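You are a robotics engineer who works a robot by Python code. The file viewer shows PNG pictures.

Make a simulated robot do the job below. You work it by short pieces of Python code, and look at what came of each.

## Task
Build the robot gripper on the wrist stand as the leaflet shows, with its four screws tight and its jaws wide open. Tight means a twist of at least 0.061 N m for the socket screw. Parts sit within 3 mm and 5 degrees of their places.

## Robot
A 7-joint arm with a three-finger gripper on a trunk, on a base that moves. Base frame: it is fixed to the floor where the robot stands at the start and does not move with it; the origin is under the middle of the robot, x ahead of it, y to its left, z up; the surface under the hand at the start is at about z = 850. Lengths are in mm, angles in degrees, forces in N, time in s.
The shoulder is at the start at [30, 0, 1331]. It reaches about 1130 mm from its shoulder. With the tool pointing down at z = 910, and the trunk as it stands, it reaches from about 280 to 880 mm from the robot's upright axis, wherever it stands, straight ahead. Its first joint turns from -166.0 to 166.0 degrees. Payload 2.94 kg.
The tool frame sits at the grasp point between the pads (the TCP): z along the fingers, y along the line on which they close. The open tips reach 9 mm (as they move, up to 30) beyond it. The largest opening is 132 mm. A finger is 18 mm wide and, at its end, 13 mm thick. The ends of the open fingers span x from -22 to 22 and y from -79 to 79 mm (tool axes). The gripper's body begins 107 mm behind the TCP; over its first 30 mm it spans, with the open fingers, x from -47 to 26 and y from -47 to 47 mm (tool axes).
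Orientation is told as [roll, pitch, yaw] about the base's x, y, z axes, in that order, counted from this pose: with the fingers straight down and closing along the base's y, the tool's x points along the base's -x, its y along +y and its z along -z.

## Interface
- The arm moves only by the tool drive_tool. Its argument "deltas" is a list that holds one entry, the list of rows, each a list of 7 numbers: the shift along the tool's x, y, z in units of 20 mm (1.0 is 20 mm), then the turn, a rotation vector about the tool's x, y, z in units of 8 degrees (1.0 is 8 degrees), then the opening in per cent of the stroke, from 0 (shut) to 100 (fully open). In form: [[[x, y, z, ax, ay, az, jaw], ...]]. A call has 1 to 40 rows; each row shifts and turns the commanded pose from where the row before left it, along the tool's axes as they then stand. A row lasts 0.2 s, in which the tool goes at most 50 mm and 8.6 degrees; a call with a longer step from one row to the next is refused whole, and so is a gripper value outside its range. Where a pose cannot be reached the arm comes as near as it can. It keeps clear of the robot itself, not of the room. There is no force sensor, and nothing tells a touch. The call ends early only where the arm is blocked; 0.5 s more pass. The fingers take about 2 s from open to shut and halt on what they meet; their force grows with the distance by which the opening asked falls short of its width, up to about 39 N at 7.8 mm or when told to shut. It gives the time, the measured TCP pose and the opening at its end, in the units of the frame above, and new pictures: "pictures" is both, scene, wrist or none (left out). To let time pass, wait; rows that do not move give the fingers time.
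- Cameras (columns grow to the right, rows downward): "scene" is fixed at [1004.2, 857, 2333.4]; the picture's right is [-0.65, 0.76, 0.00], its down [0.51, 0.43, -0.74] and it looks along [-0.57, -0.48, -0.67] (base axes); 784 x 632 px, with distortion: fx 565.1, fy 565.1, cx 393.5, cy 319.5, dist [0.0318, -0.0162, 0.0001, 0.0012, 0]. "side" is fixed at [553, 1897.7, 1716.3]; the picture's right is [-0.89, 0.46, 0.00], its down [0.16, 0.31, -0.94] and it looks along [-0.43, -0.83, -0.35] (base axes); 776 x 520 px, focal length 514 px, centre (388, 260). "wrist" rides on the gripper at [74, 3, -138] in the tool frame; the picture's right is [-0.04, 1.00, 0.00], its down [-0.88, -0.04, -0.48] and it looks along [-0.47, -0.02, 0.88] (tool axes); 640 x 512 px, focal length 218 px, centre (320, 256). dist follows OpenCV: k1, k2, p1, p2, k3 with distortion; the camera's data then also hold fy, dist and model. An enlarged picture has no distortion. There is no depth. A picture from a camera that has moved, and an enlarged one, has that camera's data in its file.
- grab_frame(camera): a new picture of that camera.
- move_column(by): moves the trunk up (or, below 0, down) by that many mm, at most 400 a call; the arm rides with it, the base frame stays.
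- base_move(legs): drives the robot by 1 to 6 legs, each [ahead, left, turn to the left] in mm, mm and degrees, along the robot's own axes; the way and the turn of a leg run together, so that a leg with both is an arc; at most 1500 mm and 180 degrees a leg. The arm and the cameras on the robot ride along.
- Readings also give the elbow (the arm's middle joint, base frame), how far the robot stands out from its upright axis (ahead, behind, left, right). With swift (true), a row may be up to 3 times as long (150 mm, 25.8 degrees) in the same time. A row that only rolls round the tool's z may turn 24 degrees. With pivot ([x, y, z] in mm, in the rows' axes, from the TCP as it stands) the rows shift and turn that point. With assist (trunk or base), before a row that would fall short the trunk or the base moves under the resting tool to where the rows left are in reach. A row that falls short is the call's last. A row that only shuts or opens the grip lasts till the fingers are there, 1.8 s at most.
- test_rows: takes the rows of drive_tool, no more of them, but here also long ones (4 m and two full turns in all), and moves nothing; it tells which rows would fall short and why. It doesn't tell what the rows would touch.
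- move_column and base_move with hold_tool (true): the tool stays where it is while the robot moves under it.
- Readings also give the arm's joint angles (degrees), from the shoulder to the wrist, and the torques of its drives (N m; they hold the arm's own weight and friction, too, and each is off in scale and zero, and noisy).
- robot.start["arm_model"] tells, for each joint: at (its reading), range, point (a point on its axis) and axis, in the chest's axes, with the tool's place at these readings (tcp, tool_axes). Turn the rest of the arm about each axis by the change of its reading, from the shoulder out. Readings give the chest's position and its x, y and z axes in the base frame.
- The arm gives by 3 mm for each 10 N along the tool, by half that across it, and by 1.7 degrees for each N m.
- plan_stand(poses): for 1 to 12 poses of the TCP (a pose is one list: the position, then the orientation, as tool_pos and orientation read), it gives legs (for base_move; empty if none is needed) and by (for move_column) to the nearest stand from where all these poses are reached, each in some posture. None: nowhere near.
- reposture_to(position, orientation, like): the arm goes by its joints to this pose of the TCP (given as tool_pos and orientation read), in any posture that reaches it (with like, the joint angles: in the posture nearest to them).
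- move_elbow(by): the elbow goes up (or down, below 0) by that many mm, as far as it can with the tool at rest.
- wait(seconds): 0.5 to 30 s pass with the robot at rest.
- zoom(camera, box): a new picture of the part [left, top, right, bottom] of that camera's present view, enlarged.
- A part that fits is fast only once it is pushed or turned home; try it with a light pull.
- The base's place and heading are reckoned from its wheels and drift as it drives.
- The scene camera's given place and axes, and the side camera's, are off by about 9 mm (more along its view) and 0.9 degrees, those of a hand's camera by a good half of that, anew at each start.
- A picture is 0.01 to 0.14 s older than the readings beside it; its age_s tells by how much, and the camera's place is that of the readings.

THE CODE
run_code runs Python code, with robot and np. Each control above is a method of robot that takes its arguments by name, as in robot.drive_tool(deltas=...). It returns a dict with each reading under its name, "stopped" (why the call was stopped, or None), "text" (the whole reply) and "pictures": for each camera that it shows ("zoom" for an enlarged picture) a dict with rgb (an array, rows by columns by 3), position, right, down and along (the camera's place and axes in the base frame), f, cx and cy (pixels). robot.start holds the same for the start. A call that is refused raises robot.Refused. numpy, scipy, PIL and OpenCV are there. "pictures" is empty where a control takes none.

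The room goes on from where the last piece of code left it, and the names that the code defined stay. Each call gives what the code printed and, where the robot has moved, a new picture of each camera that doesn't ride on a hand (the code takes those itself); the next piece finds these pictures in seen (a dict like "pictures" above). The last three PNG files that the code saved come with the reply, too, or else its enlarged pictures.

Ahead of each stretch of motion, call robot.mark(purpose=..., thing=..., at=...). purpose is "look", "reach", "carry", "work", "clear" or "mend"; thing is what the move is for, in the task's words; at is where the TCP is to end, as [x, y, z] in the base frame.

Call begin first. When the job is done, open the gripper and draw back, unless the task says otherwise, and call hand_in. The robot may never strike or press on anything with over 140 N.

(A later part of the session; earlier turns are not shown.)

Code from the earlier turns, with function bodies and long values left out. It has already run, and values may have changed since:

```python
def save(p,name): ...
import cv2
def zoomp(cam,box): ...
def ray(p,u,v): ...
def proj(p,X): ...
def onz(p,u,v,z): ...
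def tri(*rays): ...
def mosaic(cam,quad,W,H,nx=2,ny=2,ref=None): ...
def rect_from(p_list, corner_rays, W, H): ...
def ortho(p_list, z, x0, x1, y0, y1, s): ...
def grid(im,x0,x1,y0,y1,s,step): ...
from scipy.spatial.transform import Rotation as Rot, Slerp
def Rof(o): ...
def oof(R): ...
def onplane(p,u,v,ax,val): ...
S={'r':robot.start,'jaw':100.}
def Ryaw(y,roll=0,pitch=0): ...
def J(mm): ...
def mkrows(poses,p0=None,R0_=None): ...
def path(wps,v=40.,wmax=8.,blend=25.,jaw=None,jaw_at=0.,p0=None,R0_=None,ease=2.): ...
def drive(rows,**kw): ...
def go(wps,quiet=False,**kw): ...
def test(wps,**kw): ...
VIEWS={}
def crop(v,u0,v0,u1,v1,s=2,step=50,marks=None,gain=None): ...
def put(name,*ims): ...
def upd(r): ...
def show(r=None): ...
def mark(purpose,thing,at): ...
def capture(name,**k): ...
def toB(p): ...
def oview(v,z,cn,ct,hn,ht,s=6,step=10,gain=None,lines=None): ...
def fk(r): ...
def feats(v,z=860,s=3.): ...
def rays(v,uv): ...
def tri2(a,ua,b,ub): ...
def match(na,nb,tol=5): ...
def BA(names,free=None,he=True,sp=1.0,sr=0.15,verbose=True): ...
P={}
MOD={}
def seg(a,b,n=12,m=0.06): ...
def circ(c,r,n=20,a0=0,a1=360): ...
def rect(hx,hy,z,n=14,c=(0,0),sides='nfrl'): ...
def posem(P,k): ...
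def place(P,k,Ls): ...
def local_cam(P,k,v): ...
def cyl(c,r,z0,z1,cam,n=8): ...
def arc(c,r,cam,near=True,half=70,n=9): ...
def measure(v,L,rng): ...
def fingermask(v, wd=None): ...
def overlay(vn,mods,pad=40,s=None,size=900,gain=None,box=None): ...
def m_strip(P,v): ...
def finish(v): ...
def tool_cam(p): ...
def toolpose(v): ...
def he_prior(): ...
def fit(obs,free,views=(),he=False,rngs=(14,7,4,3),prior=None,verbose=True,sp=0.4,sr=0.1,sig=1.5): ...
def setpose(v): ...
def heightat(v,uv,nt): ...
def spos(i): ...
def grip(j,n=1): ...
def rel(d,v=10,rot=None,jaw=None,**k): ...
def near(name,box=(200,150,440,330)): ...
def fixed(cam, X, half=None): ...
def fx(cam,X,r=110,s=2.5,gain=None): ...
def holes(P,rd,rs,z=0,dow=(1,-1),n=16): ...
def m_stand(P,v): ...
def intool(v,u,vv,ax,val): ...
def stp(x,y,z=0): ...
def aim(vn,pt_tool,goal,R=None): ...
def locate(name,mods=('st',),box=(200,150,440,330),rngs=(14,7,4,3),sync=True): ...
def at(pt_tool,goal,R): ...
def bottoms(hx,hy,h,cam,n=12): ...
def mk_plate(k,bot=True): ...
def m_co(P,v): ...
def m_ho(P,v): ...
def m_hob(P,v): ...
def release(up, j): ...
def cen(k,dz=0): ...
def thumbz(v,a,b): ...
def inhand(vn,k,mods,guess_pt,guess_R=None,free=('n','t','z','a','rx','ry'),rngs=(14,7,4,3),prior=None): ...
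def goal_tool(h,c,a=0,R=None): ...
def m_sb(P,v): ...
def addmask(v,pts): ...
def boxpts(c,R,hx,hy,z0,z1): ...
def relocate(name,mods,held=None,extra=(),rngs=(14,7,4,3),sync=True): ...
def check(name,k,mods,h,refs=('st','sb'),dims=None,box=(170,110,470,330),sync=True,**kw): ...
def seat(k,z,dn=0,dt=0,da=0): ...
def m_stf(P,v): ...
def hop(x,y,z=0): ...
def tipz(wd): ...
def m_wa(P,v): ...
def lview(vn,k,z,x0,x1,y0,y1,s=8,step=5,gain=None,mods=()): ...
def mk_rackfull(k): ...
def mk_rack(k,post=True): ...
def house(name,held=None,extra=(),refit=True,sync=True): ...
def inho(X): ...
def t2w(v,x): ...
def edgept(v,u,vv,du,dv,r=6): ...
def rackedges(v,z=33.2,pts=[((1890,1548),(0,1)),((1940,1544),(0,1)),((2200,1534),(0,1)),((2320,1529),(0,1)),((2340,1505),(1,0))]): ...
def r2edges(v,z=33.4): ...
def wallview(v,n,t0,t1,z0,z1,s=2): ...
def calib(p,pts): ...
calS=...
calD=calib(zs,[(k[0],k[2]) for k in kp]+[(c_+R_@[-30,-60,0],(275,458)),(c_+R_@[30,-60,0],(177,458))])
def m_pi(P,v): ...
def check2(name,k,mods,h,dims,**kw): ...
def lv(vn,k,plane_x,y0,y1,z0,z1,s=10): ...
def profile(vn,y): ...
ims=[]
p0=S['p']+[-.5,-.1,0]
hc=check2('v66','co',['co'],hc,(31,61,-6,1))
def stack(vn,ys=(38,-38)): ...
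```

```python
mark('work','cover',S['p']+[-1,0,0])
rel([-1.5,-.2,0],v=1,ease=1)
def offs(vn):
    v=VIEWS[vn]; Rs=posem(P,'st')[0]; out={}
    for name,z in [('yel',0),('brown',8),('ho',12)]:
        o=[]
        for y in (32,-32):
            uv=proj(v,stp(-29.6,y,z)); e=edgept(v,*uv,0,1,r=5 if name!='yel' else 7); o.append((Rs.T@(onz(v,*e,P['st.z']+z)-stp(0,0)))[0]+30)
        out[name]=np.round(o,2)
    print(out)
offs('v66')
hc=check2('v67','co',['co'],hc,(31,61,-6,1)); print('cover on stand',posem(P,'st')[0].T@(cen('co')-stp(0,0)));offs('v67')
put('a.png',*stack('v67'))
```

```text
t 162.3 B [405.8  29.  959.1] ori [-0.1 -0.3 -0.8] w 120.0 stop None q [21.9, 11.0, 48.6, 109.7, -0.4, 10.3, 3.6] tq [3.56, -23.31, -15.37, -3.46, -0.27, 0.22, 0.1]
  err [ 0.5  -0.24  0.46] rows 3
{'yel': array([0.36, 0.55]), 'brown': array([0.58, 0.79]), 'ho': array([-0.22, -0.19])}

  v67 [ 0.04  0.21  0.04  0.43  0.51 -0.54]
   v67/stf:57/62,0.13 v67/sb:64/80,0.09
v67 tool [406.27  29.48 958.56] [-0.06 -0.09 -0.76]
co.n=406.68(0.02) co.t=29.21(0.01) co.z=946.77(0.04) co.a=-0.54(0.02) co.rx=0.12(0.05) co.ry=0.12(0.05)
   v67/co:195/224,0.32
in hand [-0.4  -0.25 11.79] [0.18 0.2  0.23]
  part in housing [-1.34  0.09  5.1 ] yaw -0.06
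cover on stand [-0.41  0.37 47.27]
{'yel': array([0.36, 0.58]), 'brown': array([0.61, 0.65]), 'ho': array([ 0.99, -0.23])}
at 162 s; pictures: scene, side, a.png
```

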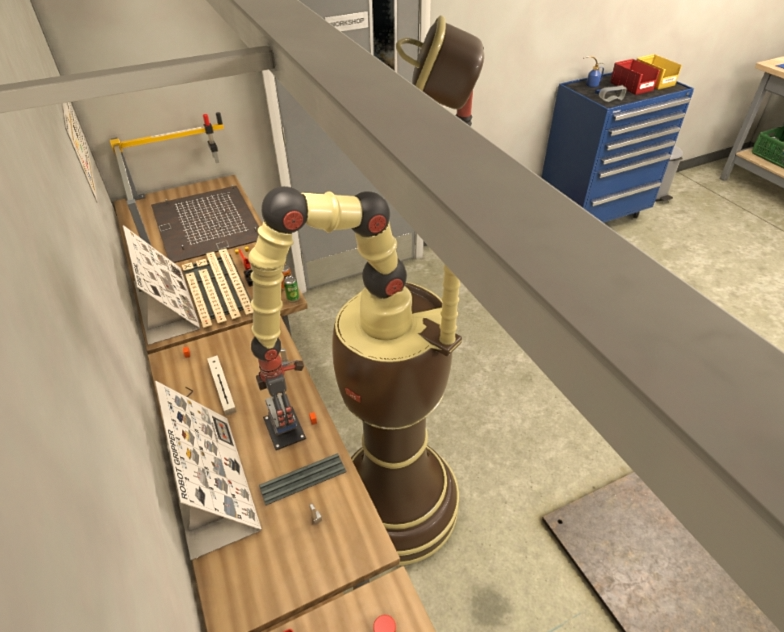

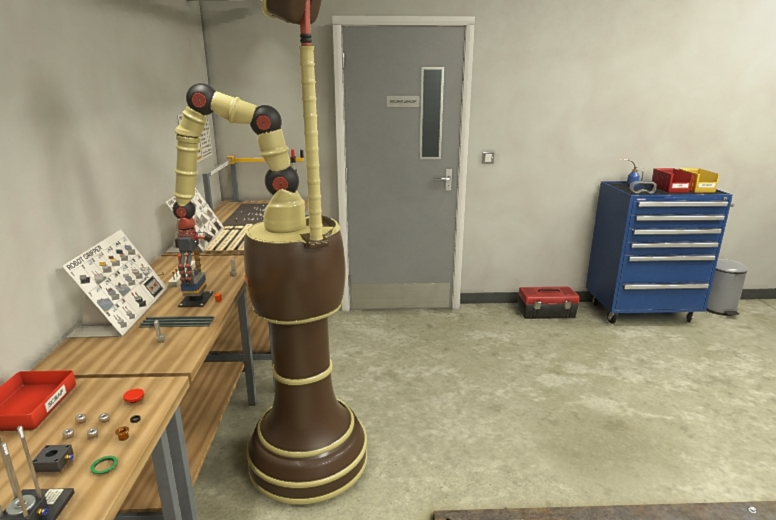

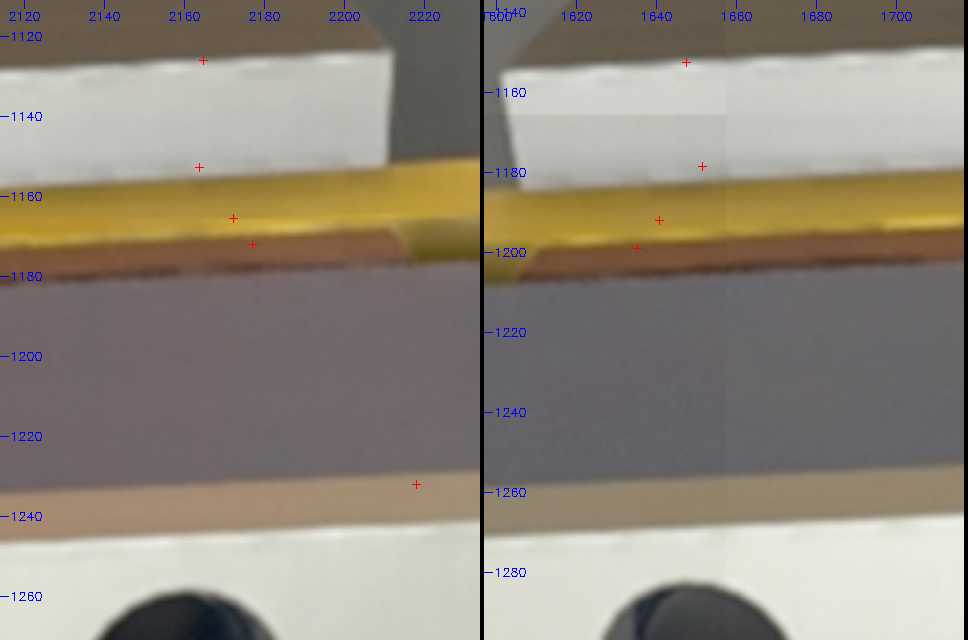

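```python
rel([-1.2,0,0],v=1,ease=1)
hc=check2('v68','co',['co'],hc,(31,61,-6,1)); print('cover on stand',posem(P,'st')[0].T@(cen('co')-stp(0,0)));offs('v68')
put('a.png',*stack('v68'))
```

```text
t 163.1 B [403.4  28.7 958.2] ori [ 0.  -0.3 -0.8] w 120.0 stop None q [22.1, 10.7, 48.8, 110.0, 0.5, 10.0, 2.5] tq [2.84, -22.63, -14.97, -3.02, -0.28, 0.49, 0.11]
  err [-1.62 -0.82 -0.36] rows 3

  v68 [ 0.14  0.15 -0.02  1.19  0.14  0.55]
   v68/stf:58/62,0.15 v68/sb:67/80,0.16
v68 tool [404.64  28.81 958.75] [ 0.14 -0.15 -0.82]
co.n=405.06(0.02) co.t=28.57(0.01) co.z=946.96(0.04) co.a=-0.60(0.02) co.rx=0.34(0.05) co.ry=0.04(0.05)
   v68/co:193/224,0.32
in hand [-0.4  -0.25 11.78] [0.2  0.19 0.23]
  part in housing [-2.95 -0.56  5.29] yaw -0.12
cover on stand [-2.02 -0.28 47.46]
{'yel': array([ 0.25, -0.34]), 'brown': array([0.51, 0.69]), 'ho': array([-0.23, -0.23])}
at 163 s; pictures: scene, side, a.png
```

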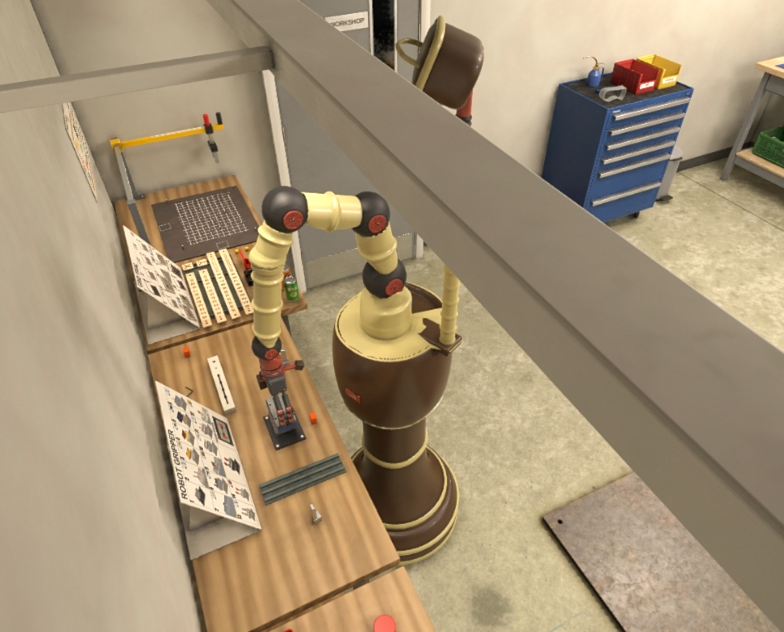

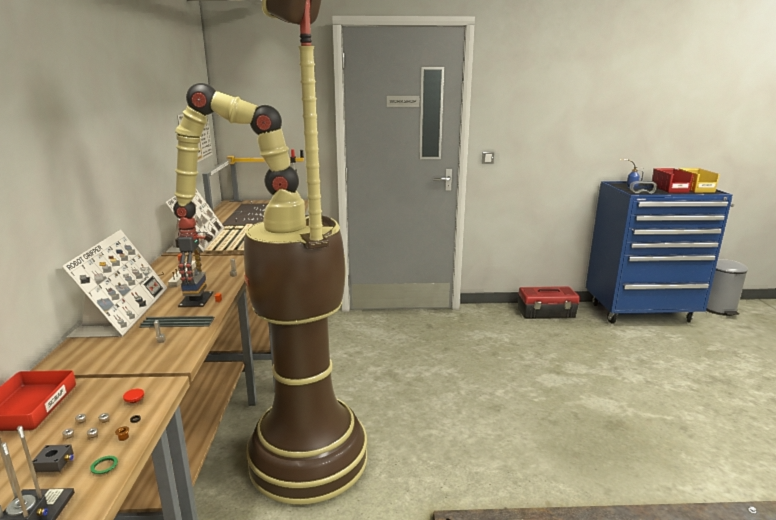

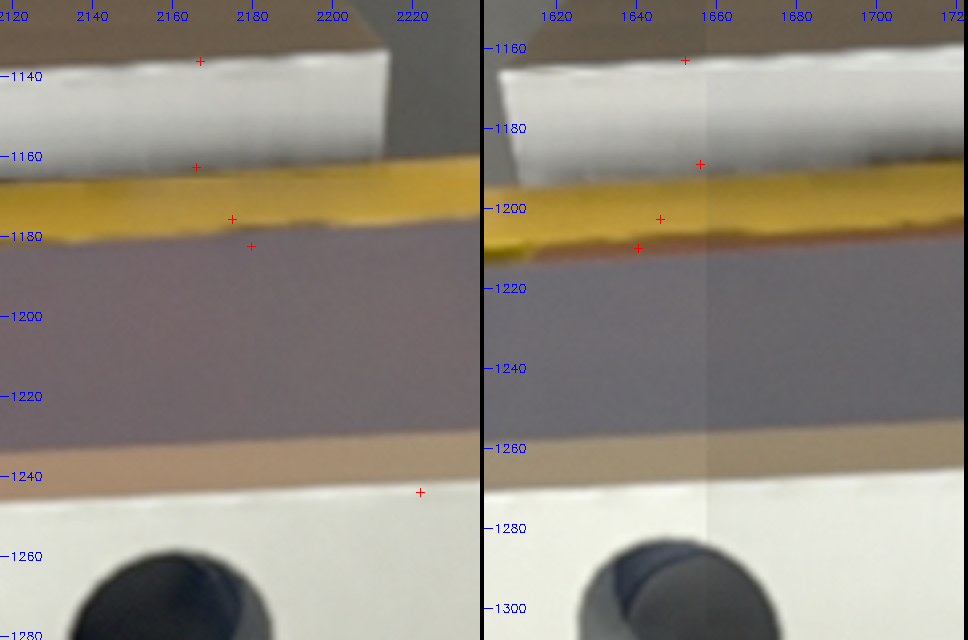

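```python
rel([2.4,.2,0],v=1.5,ease=1)
hc=check2('v69','co',['co'],hc,(31,61,-6,1)); print('cover on stand',posem(P,'st')[0].T@(cen('co')-stp(0,0)))
put('a.png',*stack('v69'))
```

```text
t 164.2 B [404.5  28.7 958.3] ori [-0.1  0.  -0.7] w 120.0 stop None q [21.9, 11.0, 48.7, 109.8, -0.1, 10.4, 3.3] tq [2.23, -23.36, -17.07, -5.92, 0.17, -0.44, -0.21]
  err [-2.51 -0.29 -0.45] rows 3

  v69 [ 0.12  0.01 -0.05  1.03  0.45  0.25]
   v69/stf:58/62,0.15 v69/sb:66/80,0.17
v69 tool [405.55  29.17 958.55] [ 0.02  0.01 -0.75]
co.n=405.95(0.02) co.t=28.91(0.01) co.z=946.76(0.04) co.a=-0.53(0.02) co.rx=0.19(0.05) co.ry=0.21(0.05)
   v69/co:188/224,0.30
in hand [-0.4  -0.25 11.79] [0.17 0.2  0.22]
  part in housing [-2.07 -0.22  5.09] yaw -0.05
cover on stand [-1.14  0.07 47.26]
at 164 s; pictures: scene, side, a.png
```

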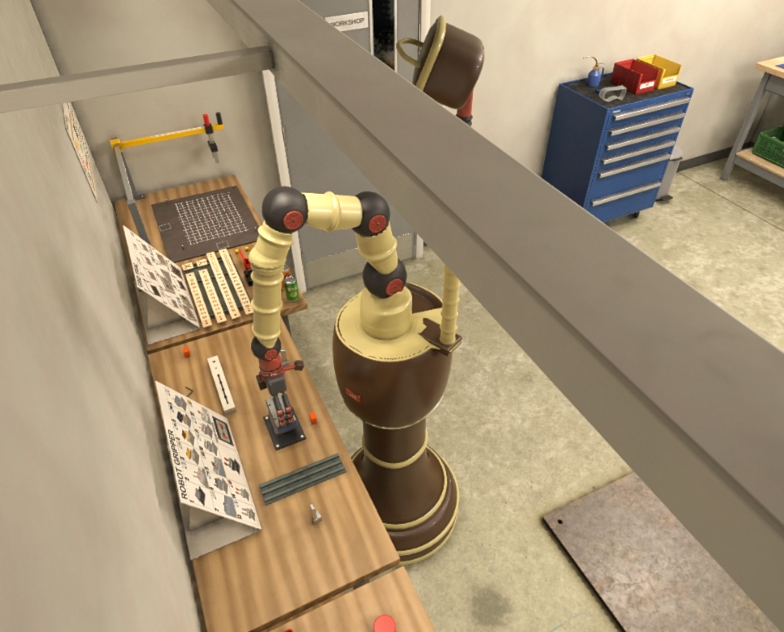

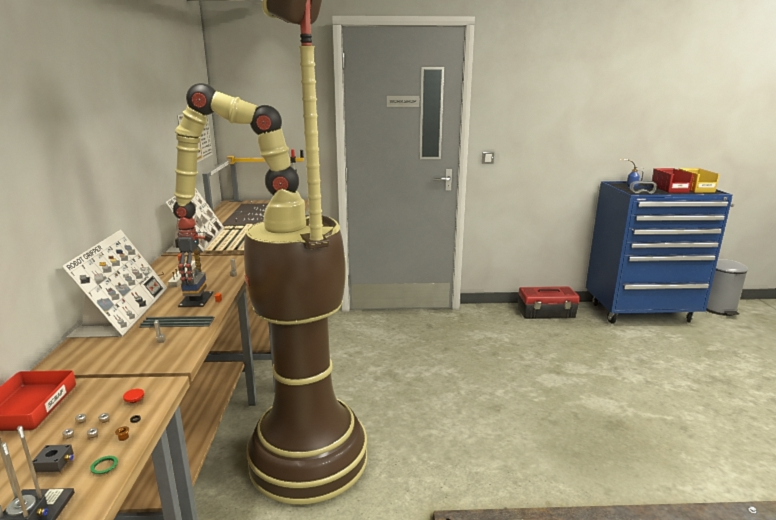

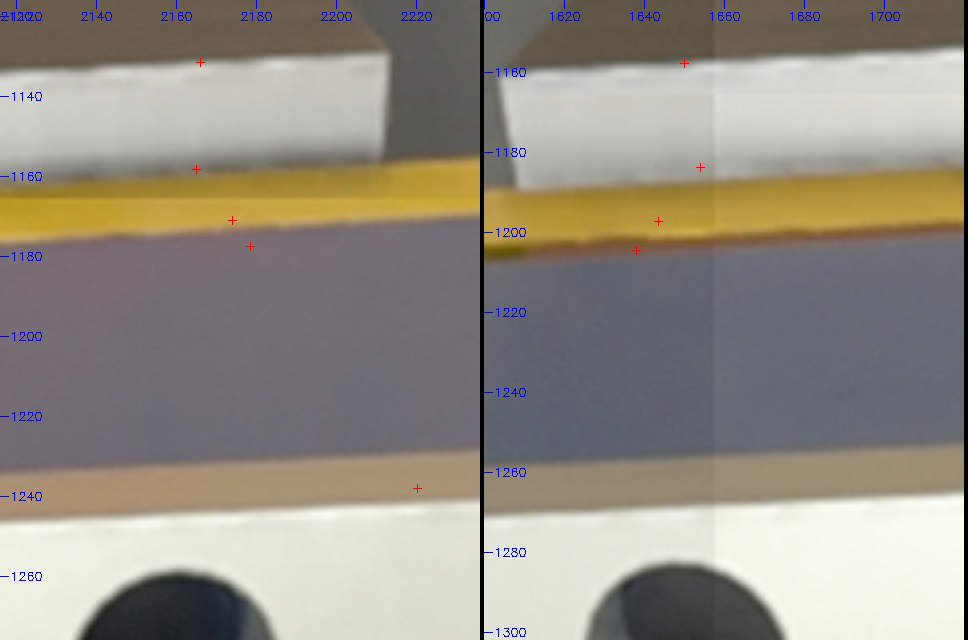

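```python
rel([1.0,0,0],v=1.5,ease=1)
hc=check2('v70','co',['co'],hc,(31,61,-6,1)); print('cover on stand',posem(P,'st')[0].T@(cen('co')-stp(0,0)))
put('a.png',*stack('v70'))
```

```text
t 164.8 B [404.4  29.  958.6] ori [-0.1 -0.1 -0.8] w 120.0 stop None q [21.9, 11.1, 48.6, 109.6, -0.3, 10.5, 3.5] tq [2.2, -23.81, -17.18, -5.84, -0.1, -0.42, 0.0]
  err [-2.15 -0.18  0.05] rows 2

  v70 [ 0.1   0.08  0.04  1.54  0.18 -0.03]
   v70/stf:59/62,0.14 v70/sb:65/80,0.15
v70 tool [405.94  29.16 958.57] [-0.   -0.02 -0.76]
co.n=406.34(0.02) co.t=28.91(0.01) co.z=946.78(0.04) co.a=-0.54(0.02) co.rx=0.19(0.05) co.ry=0.18(0.05)
   v70/co:187/224,0.33
in hand [-0.4  -0.25 11.79] [0.19 0.19 0.22]
  part in housing [-1.68 -0.22  5.11] yaw -0.06
cover on stand [-0.75  0.07 47.28]
at 165 s; pictures: scene, side, a.png
```

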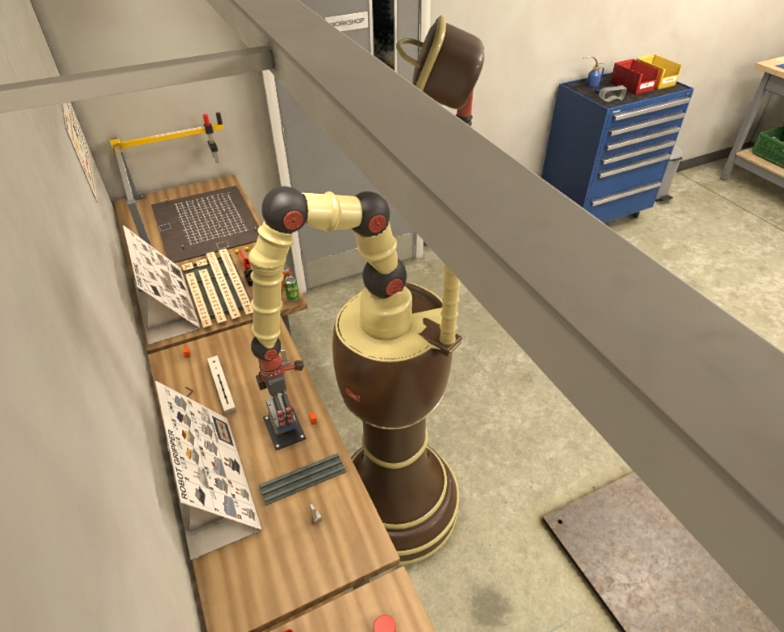

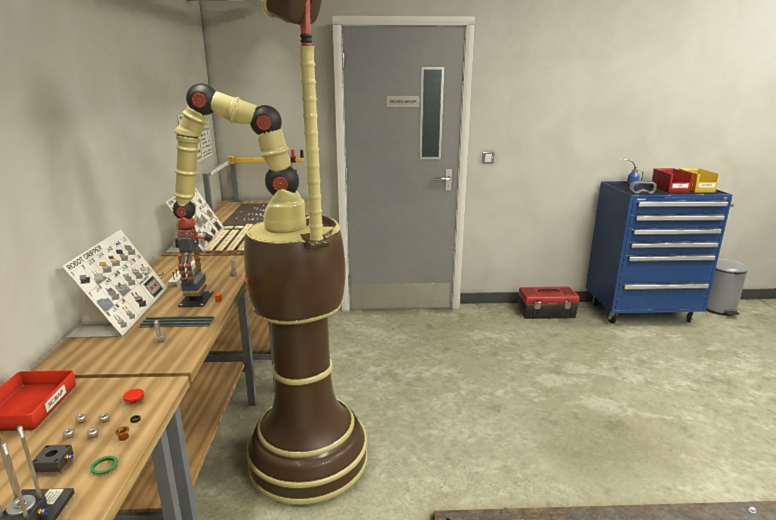

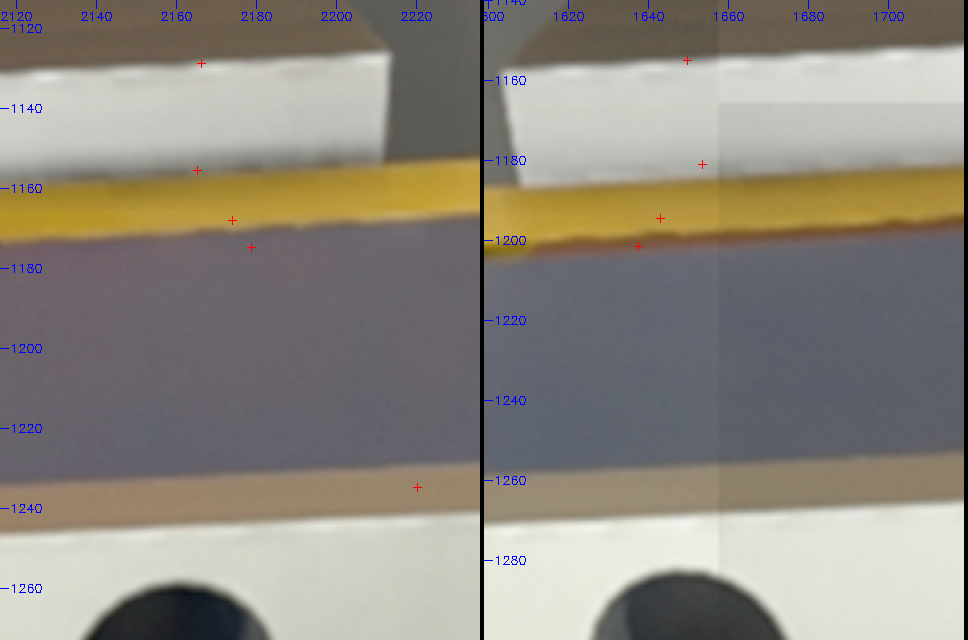

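```python
drive(mkrows([(S['p']+[.6,0,0],S['R'],S['jaw'])])+[[0,0,0,0,0,0,S['jaw']]]*2)
mark('clear','cover',S['p']+[0,0,40])
release(0,J(131))
upd(S['r']); v=near('v71',(170,110,470,330)); relocate('v71',('stf','sb'))
fit([('v71','co')],['co.n','co.t','co.a','co.z','co.rx','co.ry'],sig=.7); print('cover on stand',posem(P,'st')[0].T@(cen('co')-stp(0,0)),P['co.a']-P['st.a'])
def rrect(x0,x1,y0,y1,r=2.5,n=60):
    pts=[]
    for cx,cy,a in [(x1-r,y1-r,0),(x0+r,y1-r,90),(x0+r,y0+r,180),(x1-r,y0+r,270)]:
        for b in np.radians(np.linspace(a,a+90,6)): pts.append([cx+r*np.cos(b),cy+r*np.sin(b)])
    pts=np.array(pts+[pts[0]]); s=np.r_[0,np.cumsum(np.linalg.norm(np.diff(pts,axis=0),axis=1))]; u=np.linspace(0,s[-1],n)
    return np.stack([np.interp(u,s,pts[:,0]),np.interp(u,s,pts[:,1])],-1)
def foot(w): return np.vstack([rrect(3.5,22.7,w/2,w/2+13.7),rrect(-22.7,-3.5,w/2,w/2+13.7),rrect(-9.7,9.7,-w/2-13.7,-w/2)])
def clearance(sx,sy,yaw,gx,w):
    F=foot(w)-[gx,0]; R=Ryaw(yaw)[:2,:2]; X=F@R.T+[sx,sy]; d=np.linalg.norm(X,axis=1).min()-3
    for py in (41.5,-41.5):
        q=np.abs(X-[0,py])-6; d=min(d,(np.linalg.norm(np.maximum(q,0),axis=1)+np.minimum(q.max(1),0)).min())
    return d
def ranges(sx,sy,gx,w,m=1.):
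    ys=np.arange(-170,175,2); ok=np.array([clearance(sx,sy,y,gx,w)>m for y in ys]); out=[];s=None
    for y,o in zip(ys,ok):
        if o and s is None: s=y
        if not o and s is not None: out.append((int(s),int(y-2)));s=None
    if s is not None: out.append((int(s),int(ys[-1])))
    return out
for sx,sy in [(-25.3,-30),(-25.3,30),(25.3,-30),(25.3,30)]:
    for gx in (6.5,-6.5): print((sx,sy),gx,ranges(sx,sy,gx,8.5),ranges(sx,sy,gx,13))
put('a.png',*stack('v71'))
```

```text
t 166.3 B [408.7  29.4 957.6] ori [-0.2  0.  -0.8] w 131.1 stop None q [21.8, 11.3, 48.5, 109.4, -0.5, 10.6, 3.8] tq [3.34, -24.88, -16.27, -4.82, 0.11, -0.31, -0.18]

  v71 [0.1  0.06 0.02 0.03 0.21 0.39]
   v71/stf:59/62,0.14 v71/sb:66/80,0.14
v71 tool [408.74  29.6  957.99] [-0.1   0.07 -0.78]
co.n=408.05(0.02) co.t=29.22(0.01) co.a=-0.57(0.02) co.z=946.65(0.04) co.rx=0.01(0.05) co.ry=0.14(0.06)
   v71/co:188/224,0.33
cover on stand [ 0.96  0.4  47.15] -0.027421393931550964
(-25.3, -30) 6.5 [(-124, -90), (-18, 8), (56, 174)] [(-22, 6), (86, 174)]
(-25.3, -30) -6.5 [(-134, -90), (-46, 90), (134, 144)] [(-130, -120), (-46, 60), (134, 150)]
(-25.3, 30) 6.5 [(-170, -134), (-90, -46), (36, 46), (90, 174)] [(-170, -134), (-60, -50), (30, 46), (120, 174)]
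(-25.3, 30) -6.5 [(-170, -162), (-90, -56), (-8, 126), (172, 174)] [(-170, -158), (-6, 94), (174, 174)]
(25.3, -30) 6.5 [(-144, -134), (-90, 46), (90, 134)] [(-150, -134), (-60, 46), (120, 130)]
(25.3, -30) -6.5 [(-170, -54), (-8, 18), (90, 124), (172, 174)] [(-170, -86), (-6, 22), (174, 174)]
(25.3, 30) 6.5 [(-124, 8), (56, 90), (162, 174)] [(-94, 6), (158, 174)]
(25.3, 30) -6.5 [(-170, -90), (-46, -36), (46, 90), (134, 174)] [(-170, -120), (-46, -30), (50, 60), (134, 174)]
at 166 s; pictures: scene, side, a.png
```

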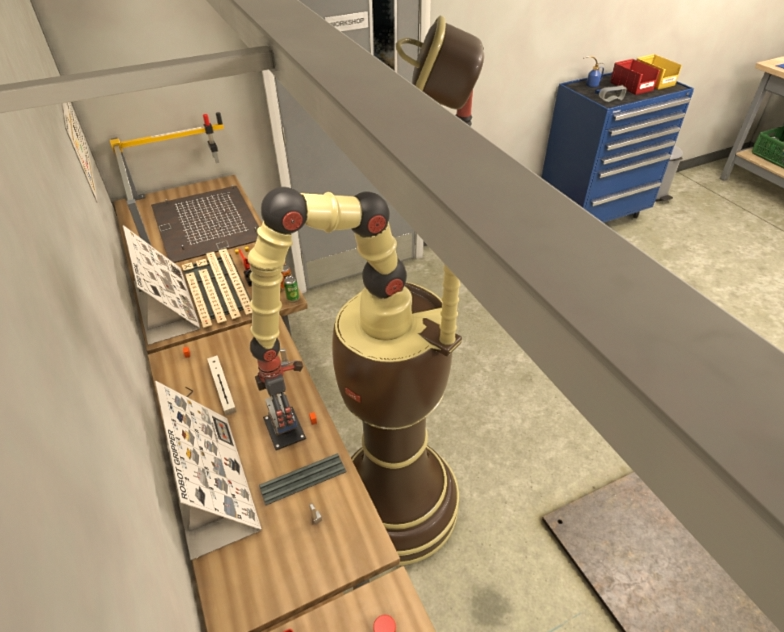

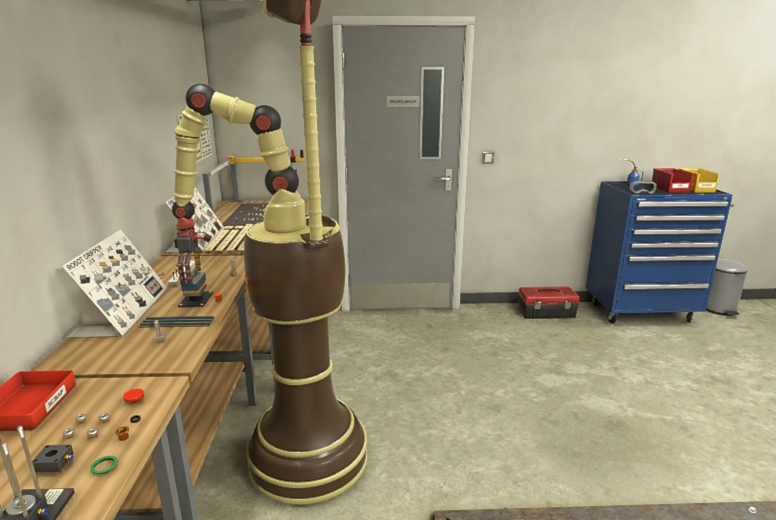

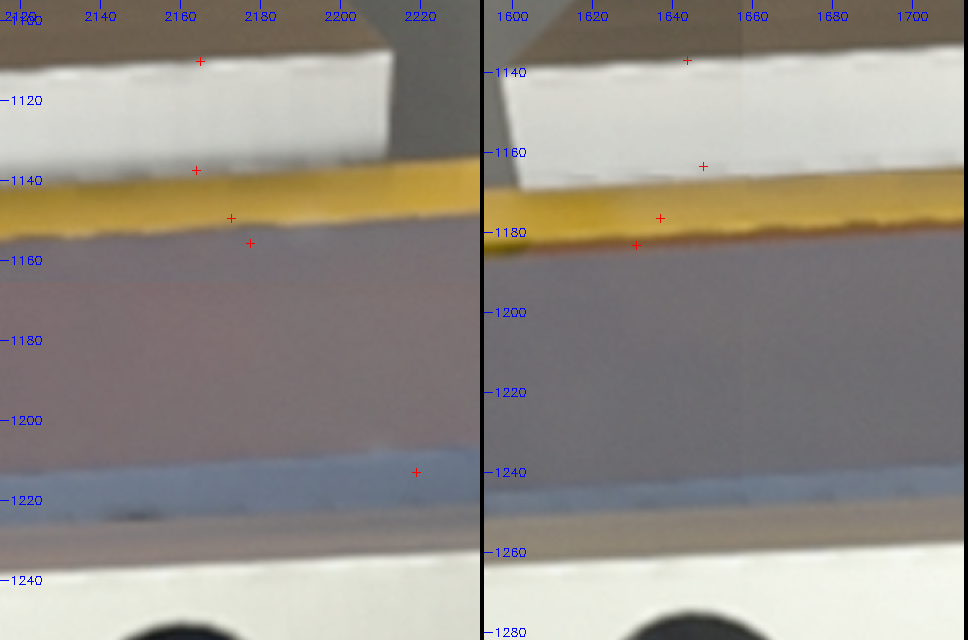

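```python
P['co.rx']=P['co.ry']=0
P.update({'sc.R':4.25,'sc.r':2.4,'sc.hh':5.,'sc.L':52.})
def mk_screw(k,z1=-28,shank=True):
    def m(P,v):
        cam=local_cam(P,k,v); R=P['sc.R']
        Ls=[arc([0,0,-.3],R-.1,cam,False,85,16)]+cyl([0,0],R,-1.2,-P['sc.hh']+.8,cam,4)+[arc([0,0,-P['sc.hh']],R,cam,True,85,14)]
        if shank: Ls+=cyl([0,0],P['sc.r'],-17,z1,cam,10)
        return place(P,k,Ls)
    return m
for i in range(4):
    k='s%d'%i; c=spos(i); P.update({k+'.n':c[0],k+'.t':c[1],k+'.z':908.,k+'.a':0,k+'.rx':0,k+'.ry':0}); MOD[k]=mk_screw(k)
Rg=Ryaw(-.5); pre=at([6.5,0,50],cen('s0'),Rg)
mark('reach','first screw',pre)
go([(S['p']+[0,0,55],None,25),(pre+[-10,20,50],Rg),(pre,Rg,20)],blend=30,jaw=J(20),jaw_at=.2)
v=locate('v72',('strip',),box=(200,170,530,260)); print(v['w']); v['mask']*=0
for n in ('v1','v2','v9','v28','v40','v72'): VIEWS[n]['gmin']=5
fr=[k+'.'+a for k in ('s0','s1','s2','s3') for a in ('n','t','z','rx','ry')]+['sc.R','sc.r','sc.hh']
fit([('v72','s0'),('v9','s0'),('v28','s0'),('v40','s0'),('v5','s0')]+[(n,k) for n in ('v1','v2','v40','v5') for k in ('s1','s2','s3')]+[('v72','s2'),('v72','s3')],fr,sig=.7,rngs=(6,4,3))
put('a.png',overlay('v72',['s0','s2'],size=1200))
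```

```text
t 170.2 B [ 551.  -238.5  958.2] ori [-0.  -0.3 -0.5] w 20.5 stop None q [50.1, 30.3, 36.9, 83.6, 0.5, 28.5, -25.7] tq [2.22, -35.36, -20.73, -8.96, 0.03, -0.31, -0.11]
  err [-0.08 -1.11  0.2 ] rows 14
v72 tool [ 551.12 -237.79  959.04] [ 0.04 -0.42 -0.48] corr [ 0.04 -0.12  0.02  0.16  0.71  0.84] ['strip 86 pts 0.10']
20.5
s0.n=544.56(0.02) s0.t=-237.32(0.02) s0.z=908.55(0.04) s0.rx=-0.08(0.08) s0.ry=0.18(0.09) s1.n=544.91(0.03) s1.t=-202.33(0.02) s1.z=908.55(0.04) s1.rx=-0.69(0.09) s1.ry=0.91(0.12) s2.n=545.03(0.04) s2.t=-167.60(0.04) s2.z=909.06(0.07) s2.rx=-0.47(0.12) s2.ry=0.59(0.13) s3.n=545.29(0.03) s3.t=-132.78(0.05) s3.z=909.18(0.07) s3.rx=-0.40(0.13) s3.ry=0.39(0.11) sc.R=3.99(0.01) sc.r=2.39(0.01) sc.hh=5.02(0.04)
   v72/s0:54/58,0.24 v9/s0:56/58,0.22 v28/s0:57/58,0.23 v40/s0:7/58,1.88 v5/s0:57/58,0.32 v1/s1:56/58,0.29 v1/s2:56/58,0.18 v1/s3:58/58,0.14 v2/s1:56/58,0.13 v2/s2:55/58,0.40 v2/s3:54/58,0.38 v40/s1:22/58,1.05 v40/s2:29/58,0.52 v40/s3:31/58,0.46 v5/s1:41/58,0.45 v5/s2:0/58,3.13 v5/s3:0/58,-1.00 v72/s2:56/58,0.42 v72/s3:58/58,0.32
at 170 s; pictures: scene, side, a.png
```

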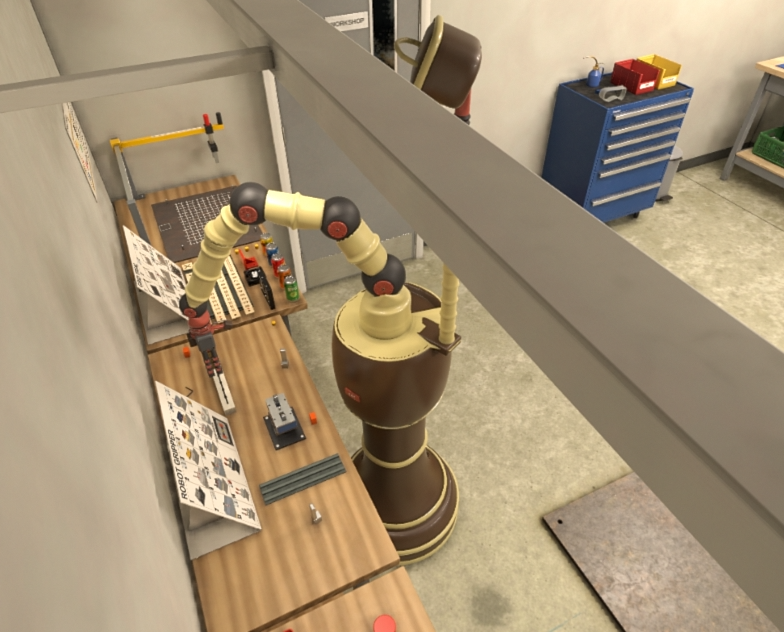

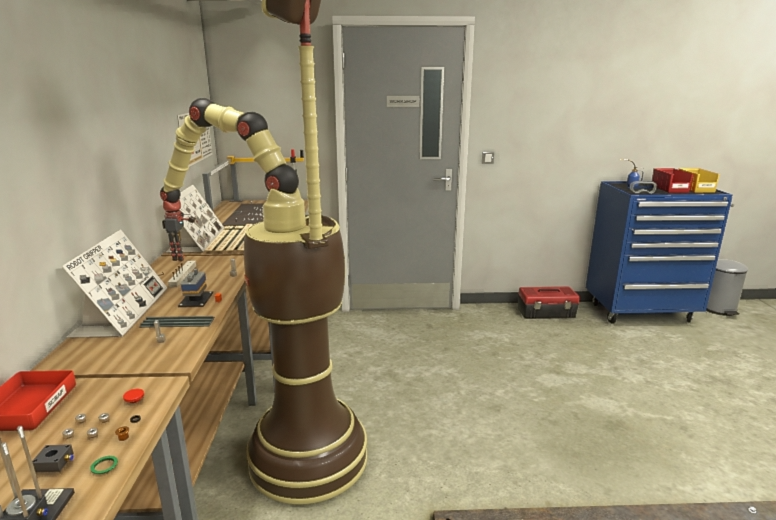

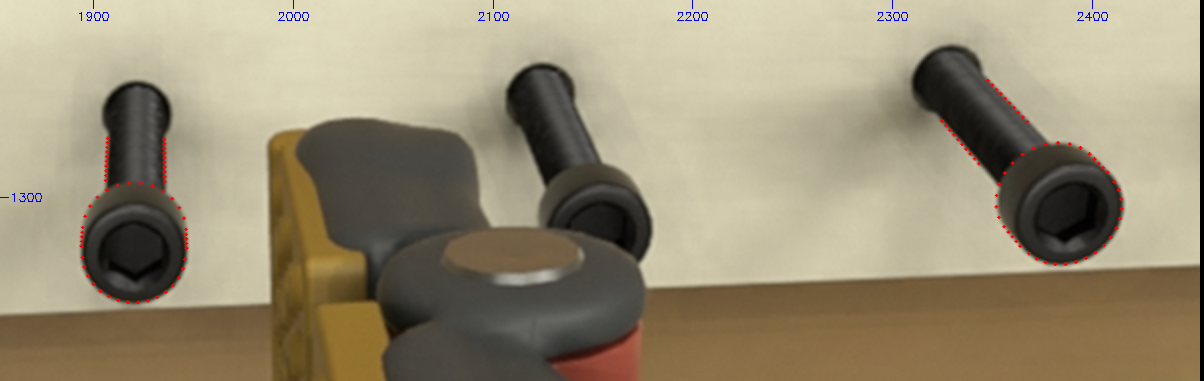

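```python
for k in ('s0','s1','s2','s3'):
    c=spos(int(k[1])); P.update({k+'.n':c[0],k+'.t':c[1],k+'.z':908.6,k+'.rx':0,k+'.ry':0})
def pick_screw(k,gx,nm):
    Rg=Ryaw(-.5); tgt=at([gx,-.3,24.5],cen(k),Rg)
    go([(tgt,Rg)],v=12)
    v=locate(nm+'a',('strip',),box=(200,170,530,260)); v['mask']*=0; v['gmin']=5
    fit([(nm+'a',k)],[k+'.n',k+'.t'],sig=.7,rngs=(6,4,3),verbose=False)
    q=S['R'].T@(cen(k)-S['p']); print('head in tool',q); d=q-[gx,-.3,24.5]
    if np.abs(d).max()>.6: drive([[d[0]/20,d[1]/20,d[2]/20,0,0,0,J(15)],[0,0,0,0,0,0,0.]]); show()
    else: grip(0)
    v=locate(nm+'b',('strip',),box=(200,170,530,260)); q=S['R'].T@(cen(k)-S['p']); print('head in tool',q)
    return q
q=pick_screw('s0',6.6,'v73')
put('a.png',crop(VIEWS['v73b'],1800,1230,2050,1500,2.4,gain=.7))
```

```text
t 171.5 B [ 550.6 -236.5  934.3] ori [-0.1 -0.1 -0.5] w 20.5 stop None q [49.9, 33.0, 37.5, 82.1, -0.1, 27.1, -24.9] tq [2.16, -35.51, -20.67, -8.47, 0.03, -0.25, -0.09]
  err [-0.55  0.62  1.2 ] rows 5
v73a tool [ 550.55 -236.95  934.4 ] [-0.08 -0.09 -0.5 ] corr [ 0.02  0.01 -0.   -0.04 -0.48  0.1 ] ['strip 75 pts 0.06']
head in tool [ 6.05 -0.47 25.79]
t 172.6 B [ 551.5 -235.7  932.1] ori [-0.1 -0.1 -0.5] w 8.1 stop None q [49.8, 33.2, 37.5, 81.9, -0.1, 27.1, -24.9] tq [2.68, -35.05, -20.83, -8.78, 0.03, -0.21, -0.17]
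v73b tool [ 551.   -236.48  932.66] [-0.09 -0.1  -0.51] corr [ 0.01  0.   -0.01 -0.48 -0.73  0.56] ['strip 75 pts 0.05']
head in tool [ 6.49 -0.95 24.05]
at 173 s; pictures: scene, side, a.png
```

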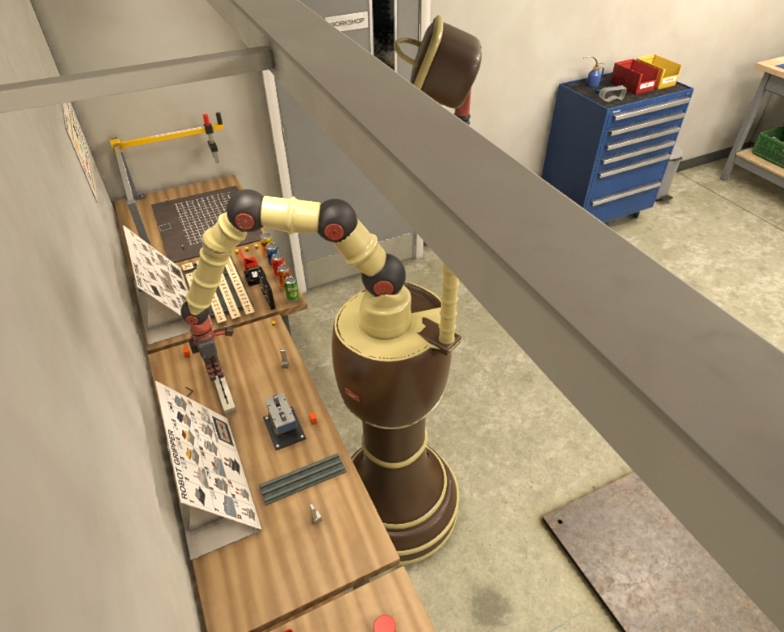

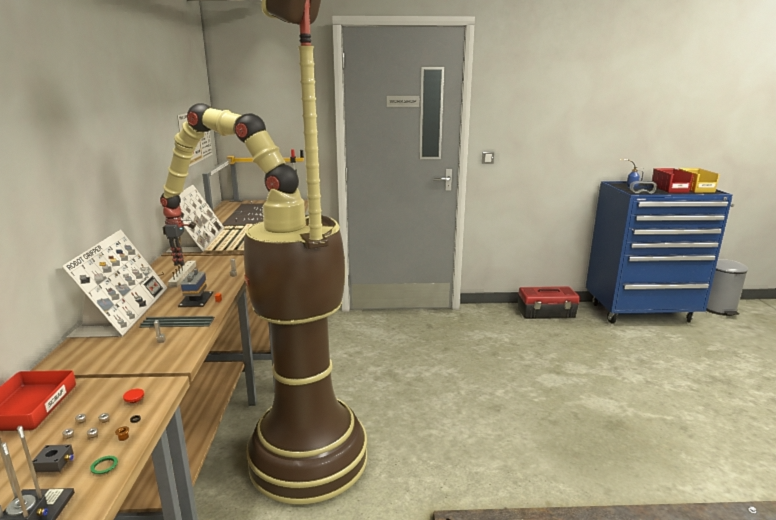

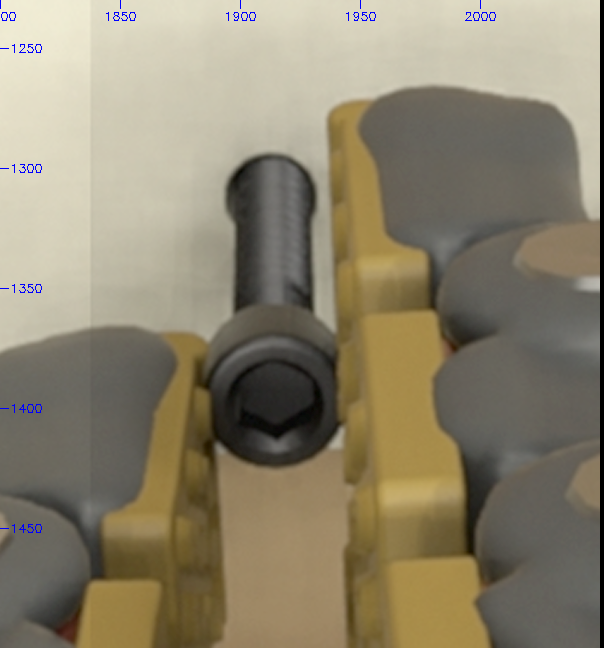

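```python
def cop(x,y,z=0): return place(P,'co',[np.array([[x,y,z]],float)])[0][0]
Rg=Ryaw(40); tgt=at([6.5,-.5,24+58],cop(25.3,-30,6),Rg)
mark('carry','first screw',tgt)
go([(S['p']+[0,0,28],None,10),(S['p']+[0,0,110],None,30),(tgt+[0,0,28],Rg),(tgt,Rg,12)],blend=22)
v=locate('v74',('co',),box=(170,110,470,330))
put('a.png',crop(v,1800,1180,2050,1450,2.4,gain=.7),fx('side',cop(25,-30,25),r=65,s=5),fx('scene',cop(25,-30,25),r=65,s=5))
```

```text
t 177.1 B [ 437.     3.  1033.9] ori [ 0.3  0.4 39.8] w 8.1 stop None q [25.7, 5.1, 42.8, 110.0, -0.2, 22.3, -41.0] tq [3.17, -24.08, -18.12, -7.55, 0.06, -0.2, -0.17]
  err [-0.73 -0.55 -0.75] rows 17
v74 tool [ 437.39    3.97 1034.16] [ 0.31  0.37 39.85] corr [ 0.02 -0.02  0.05  0.41  0.98  0.26] ['co 169 pts 0.27']
at 177 s; pictures: scene, side, a.png
```

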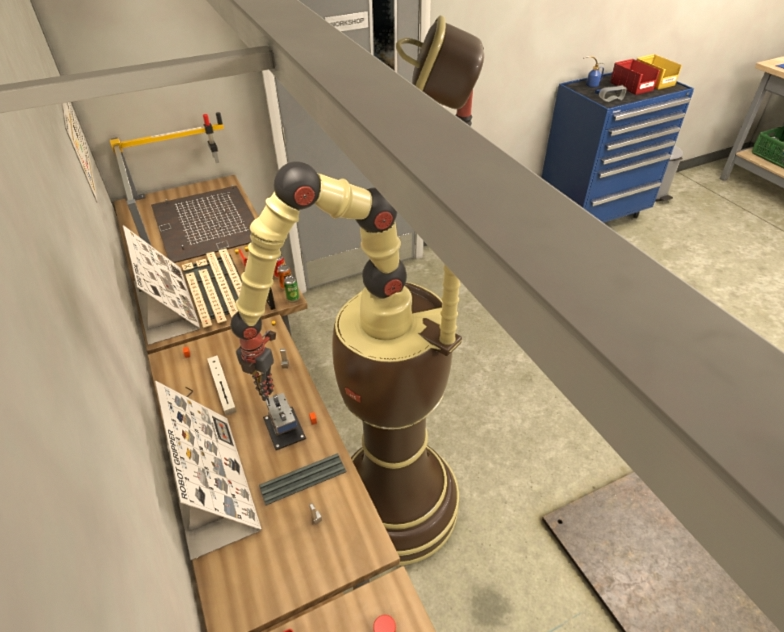

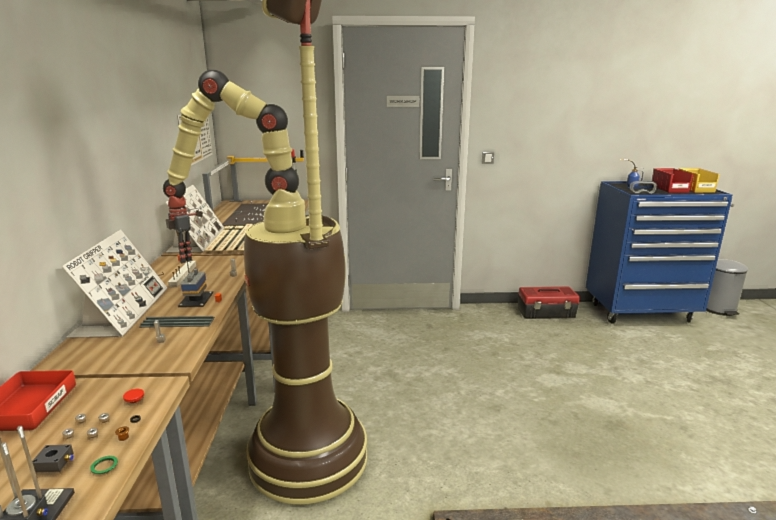

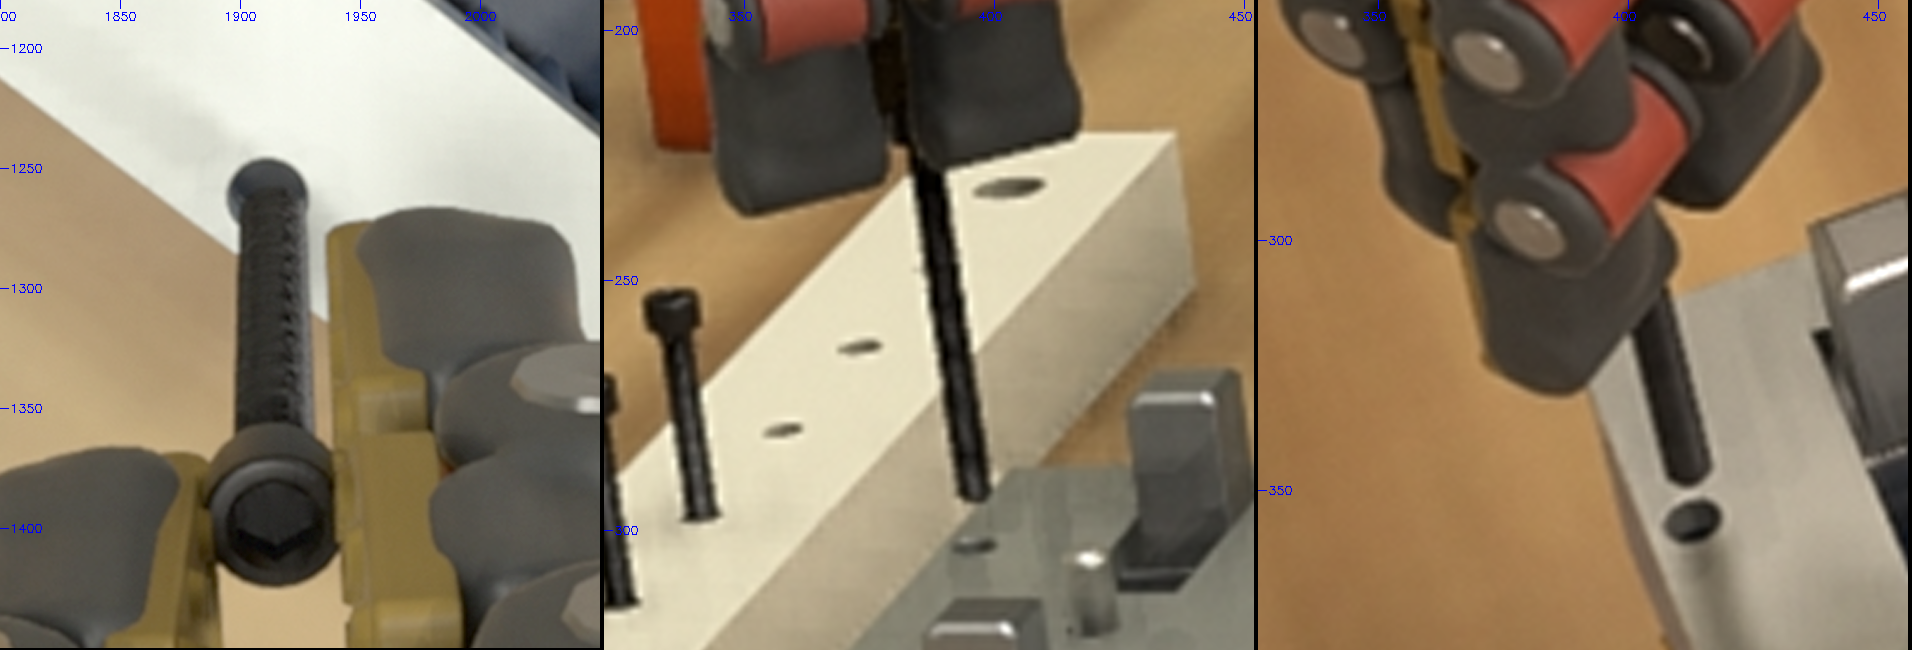

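```python
def jac(cam,X):
    return np.stack([(proj(cam,X+e)-proj(cam,X-e))/2 for e in np.eye(3)],-1)
def offset(X,side=None,scene=None,wrist=None):
    A=[];b=[]
    for nm,cal,d,sg in (('side',calD,side,.5),('scene',calS,scene,.5)):
        if d is not None: A.append(jac(cal(fixed(nm,X)),X)/sg); b.append(np.array(d)/sg)
    if wrist is not None:
        v,d=wrist; Jw=jac(v,X)[:len(d)]; A.append(Jw/1.); b.append(np.array(d)/1.)
    A=np.vstack(A);b=np.concatenate(b); x=np.linalg.lstsq(A,b,rcond=None)[0]; print('offset',x,'res',A@x-b); return x
v=VIEWS['v74']; H=cop(25.3,-30); print(proj(v,H))
d=offset(H,(.2,-10),(-.2,-9.4),(v,[1913.5-1911.5]))
tipw=H+d; tip=S['R'].T@(tipw-S['p']); print('tip in tool',tip,'head',intool(v,1914.5,1398,2,24.05))
put('a.png',crop(v,1870,1225,1960,1315,6,step=20,gain=.6,marks=proj(v,tipw)))
```

```text
[1911.16 1262.62]
offset [-1.02 -0.2   7.57] res [-0.09  0.5  -0.13 -0.49  0.14]
tip in tool [ 6.92 -0.99 79.99] head [ 6.73 -0.09 24.05]
at 177 s; pictures: a.png
```

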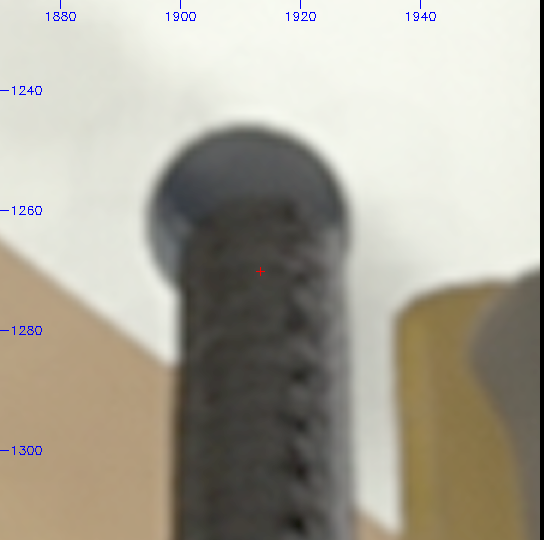

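```python
head=np.array([6.73,-.09,24.05])
def upright(head,tip,R):
    d=R@(tip-head); d/=np.linalg.norm(d); ax=np.cross(d,[0,0,-1.]); return Rot.from_rotvec(ax).as_matrix()@R
Rg=upright(head,tip,S['R']); print(oof(Rg))
p1=at(tip,cop(25.3-.3,-30,3),Rg)
mark('carry','first screw',p1+[0,0,-50])
go([(p1,Rg,3),(p1+[0,0,-11],Rg,3)],blend=.5,ease=1)
v=locate('v75',('co',),box=(170,110,470,330))
print('tip',S['p']+S['R']@tip-cop(25.3,-30))
put('a.png',crop(v,1800,1180,2050,1450,2.2,gain=.7),fx('side',cop(25,-30,15),r=60,s=5))
```

```text
[ 0.92 -0.2  39.85]
t 178.7 B [ 438.8    2.3 1019.4] ori [ 0.7  0.  40.2] w 8.1 stop None q [26.3, 6.7, 43.7, 109.1, 1.8, 20.6, -43.8] tq [2.05, -23.74, -17.96, -8.05, 0.1, -0.44, -0.14]
  err [ 0.79 -0.72  0.73] rows 7
v75 tool [ 438.57    2.47 1019.78] [ 0.78 -0.09 40.2 ] corr [ 0.12 -0.01 -0.   -0.26  0.18  0.38] ['co 154 pts 0.26']
tip [ 0.26 -0.82 -6.88]
at 179 s; pictures: scene, side, a.png
```

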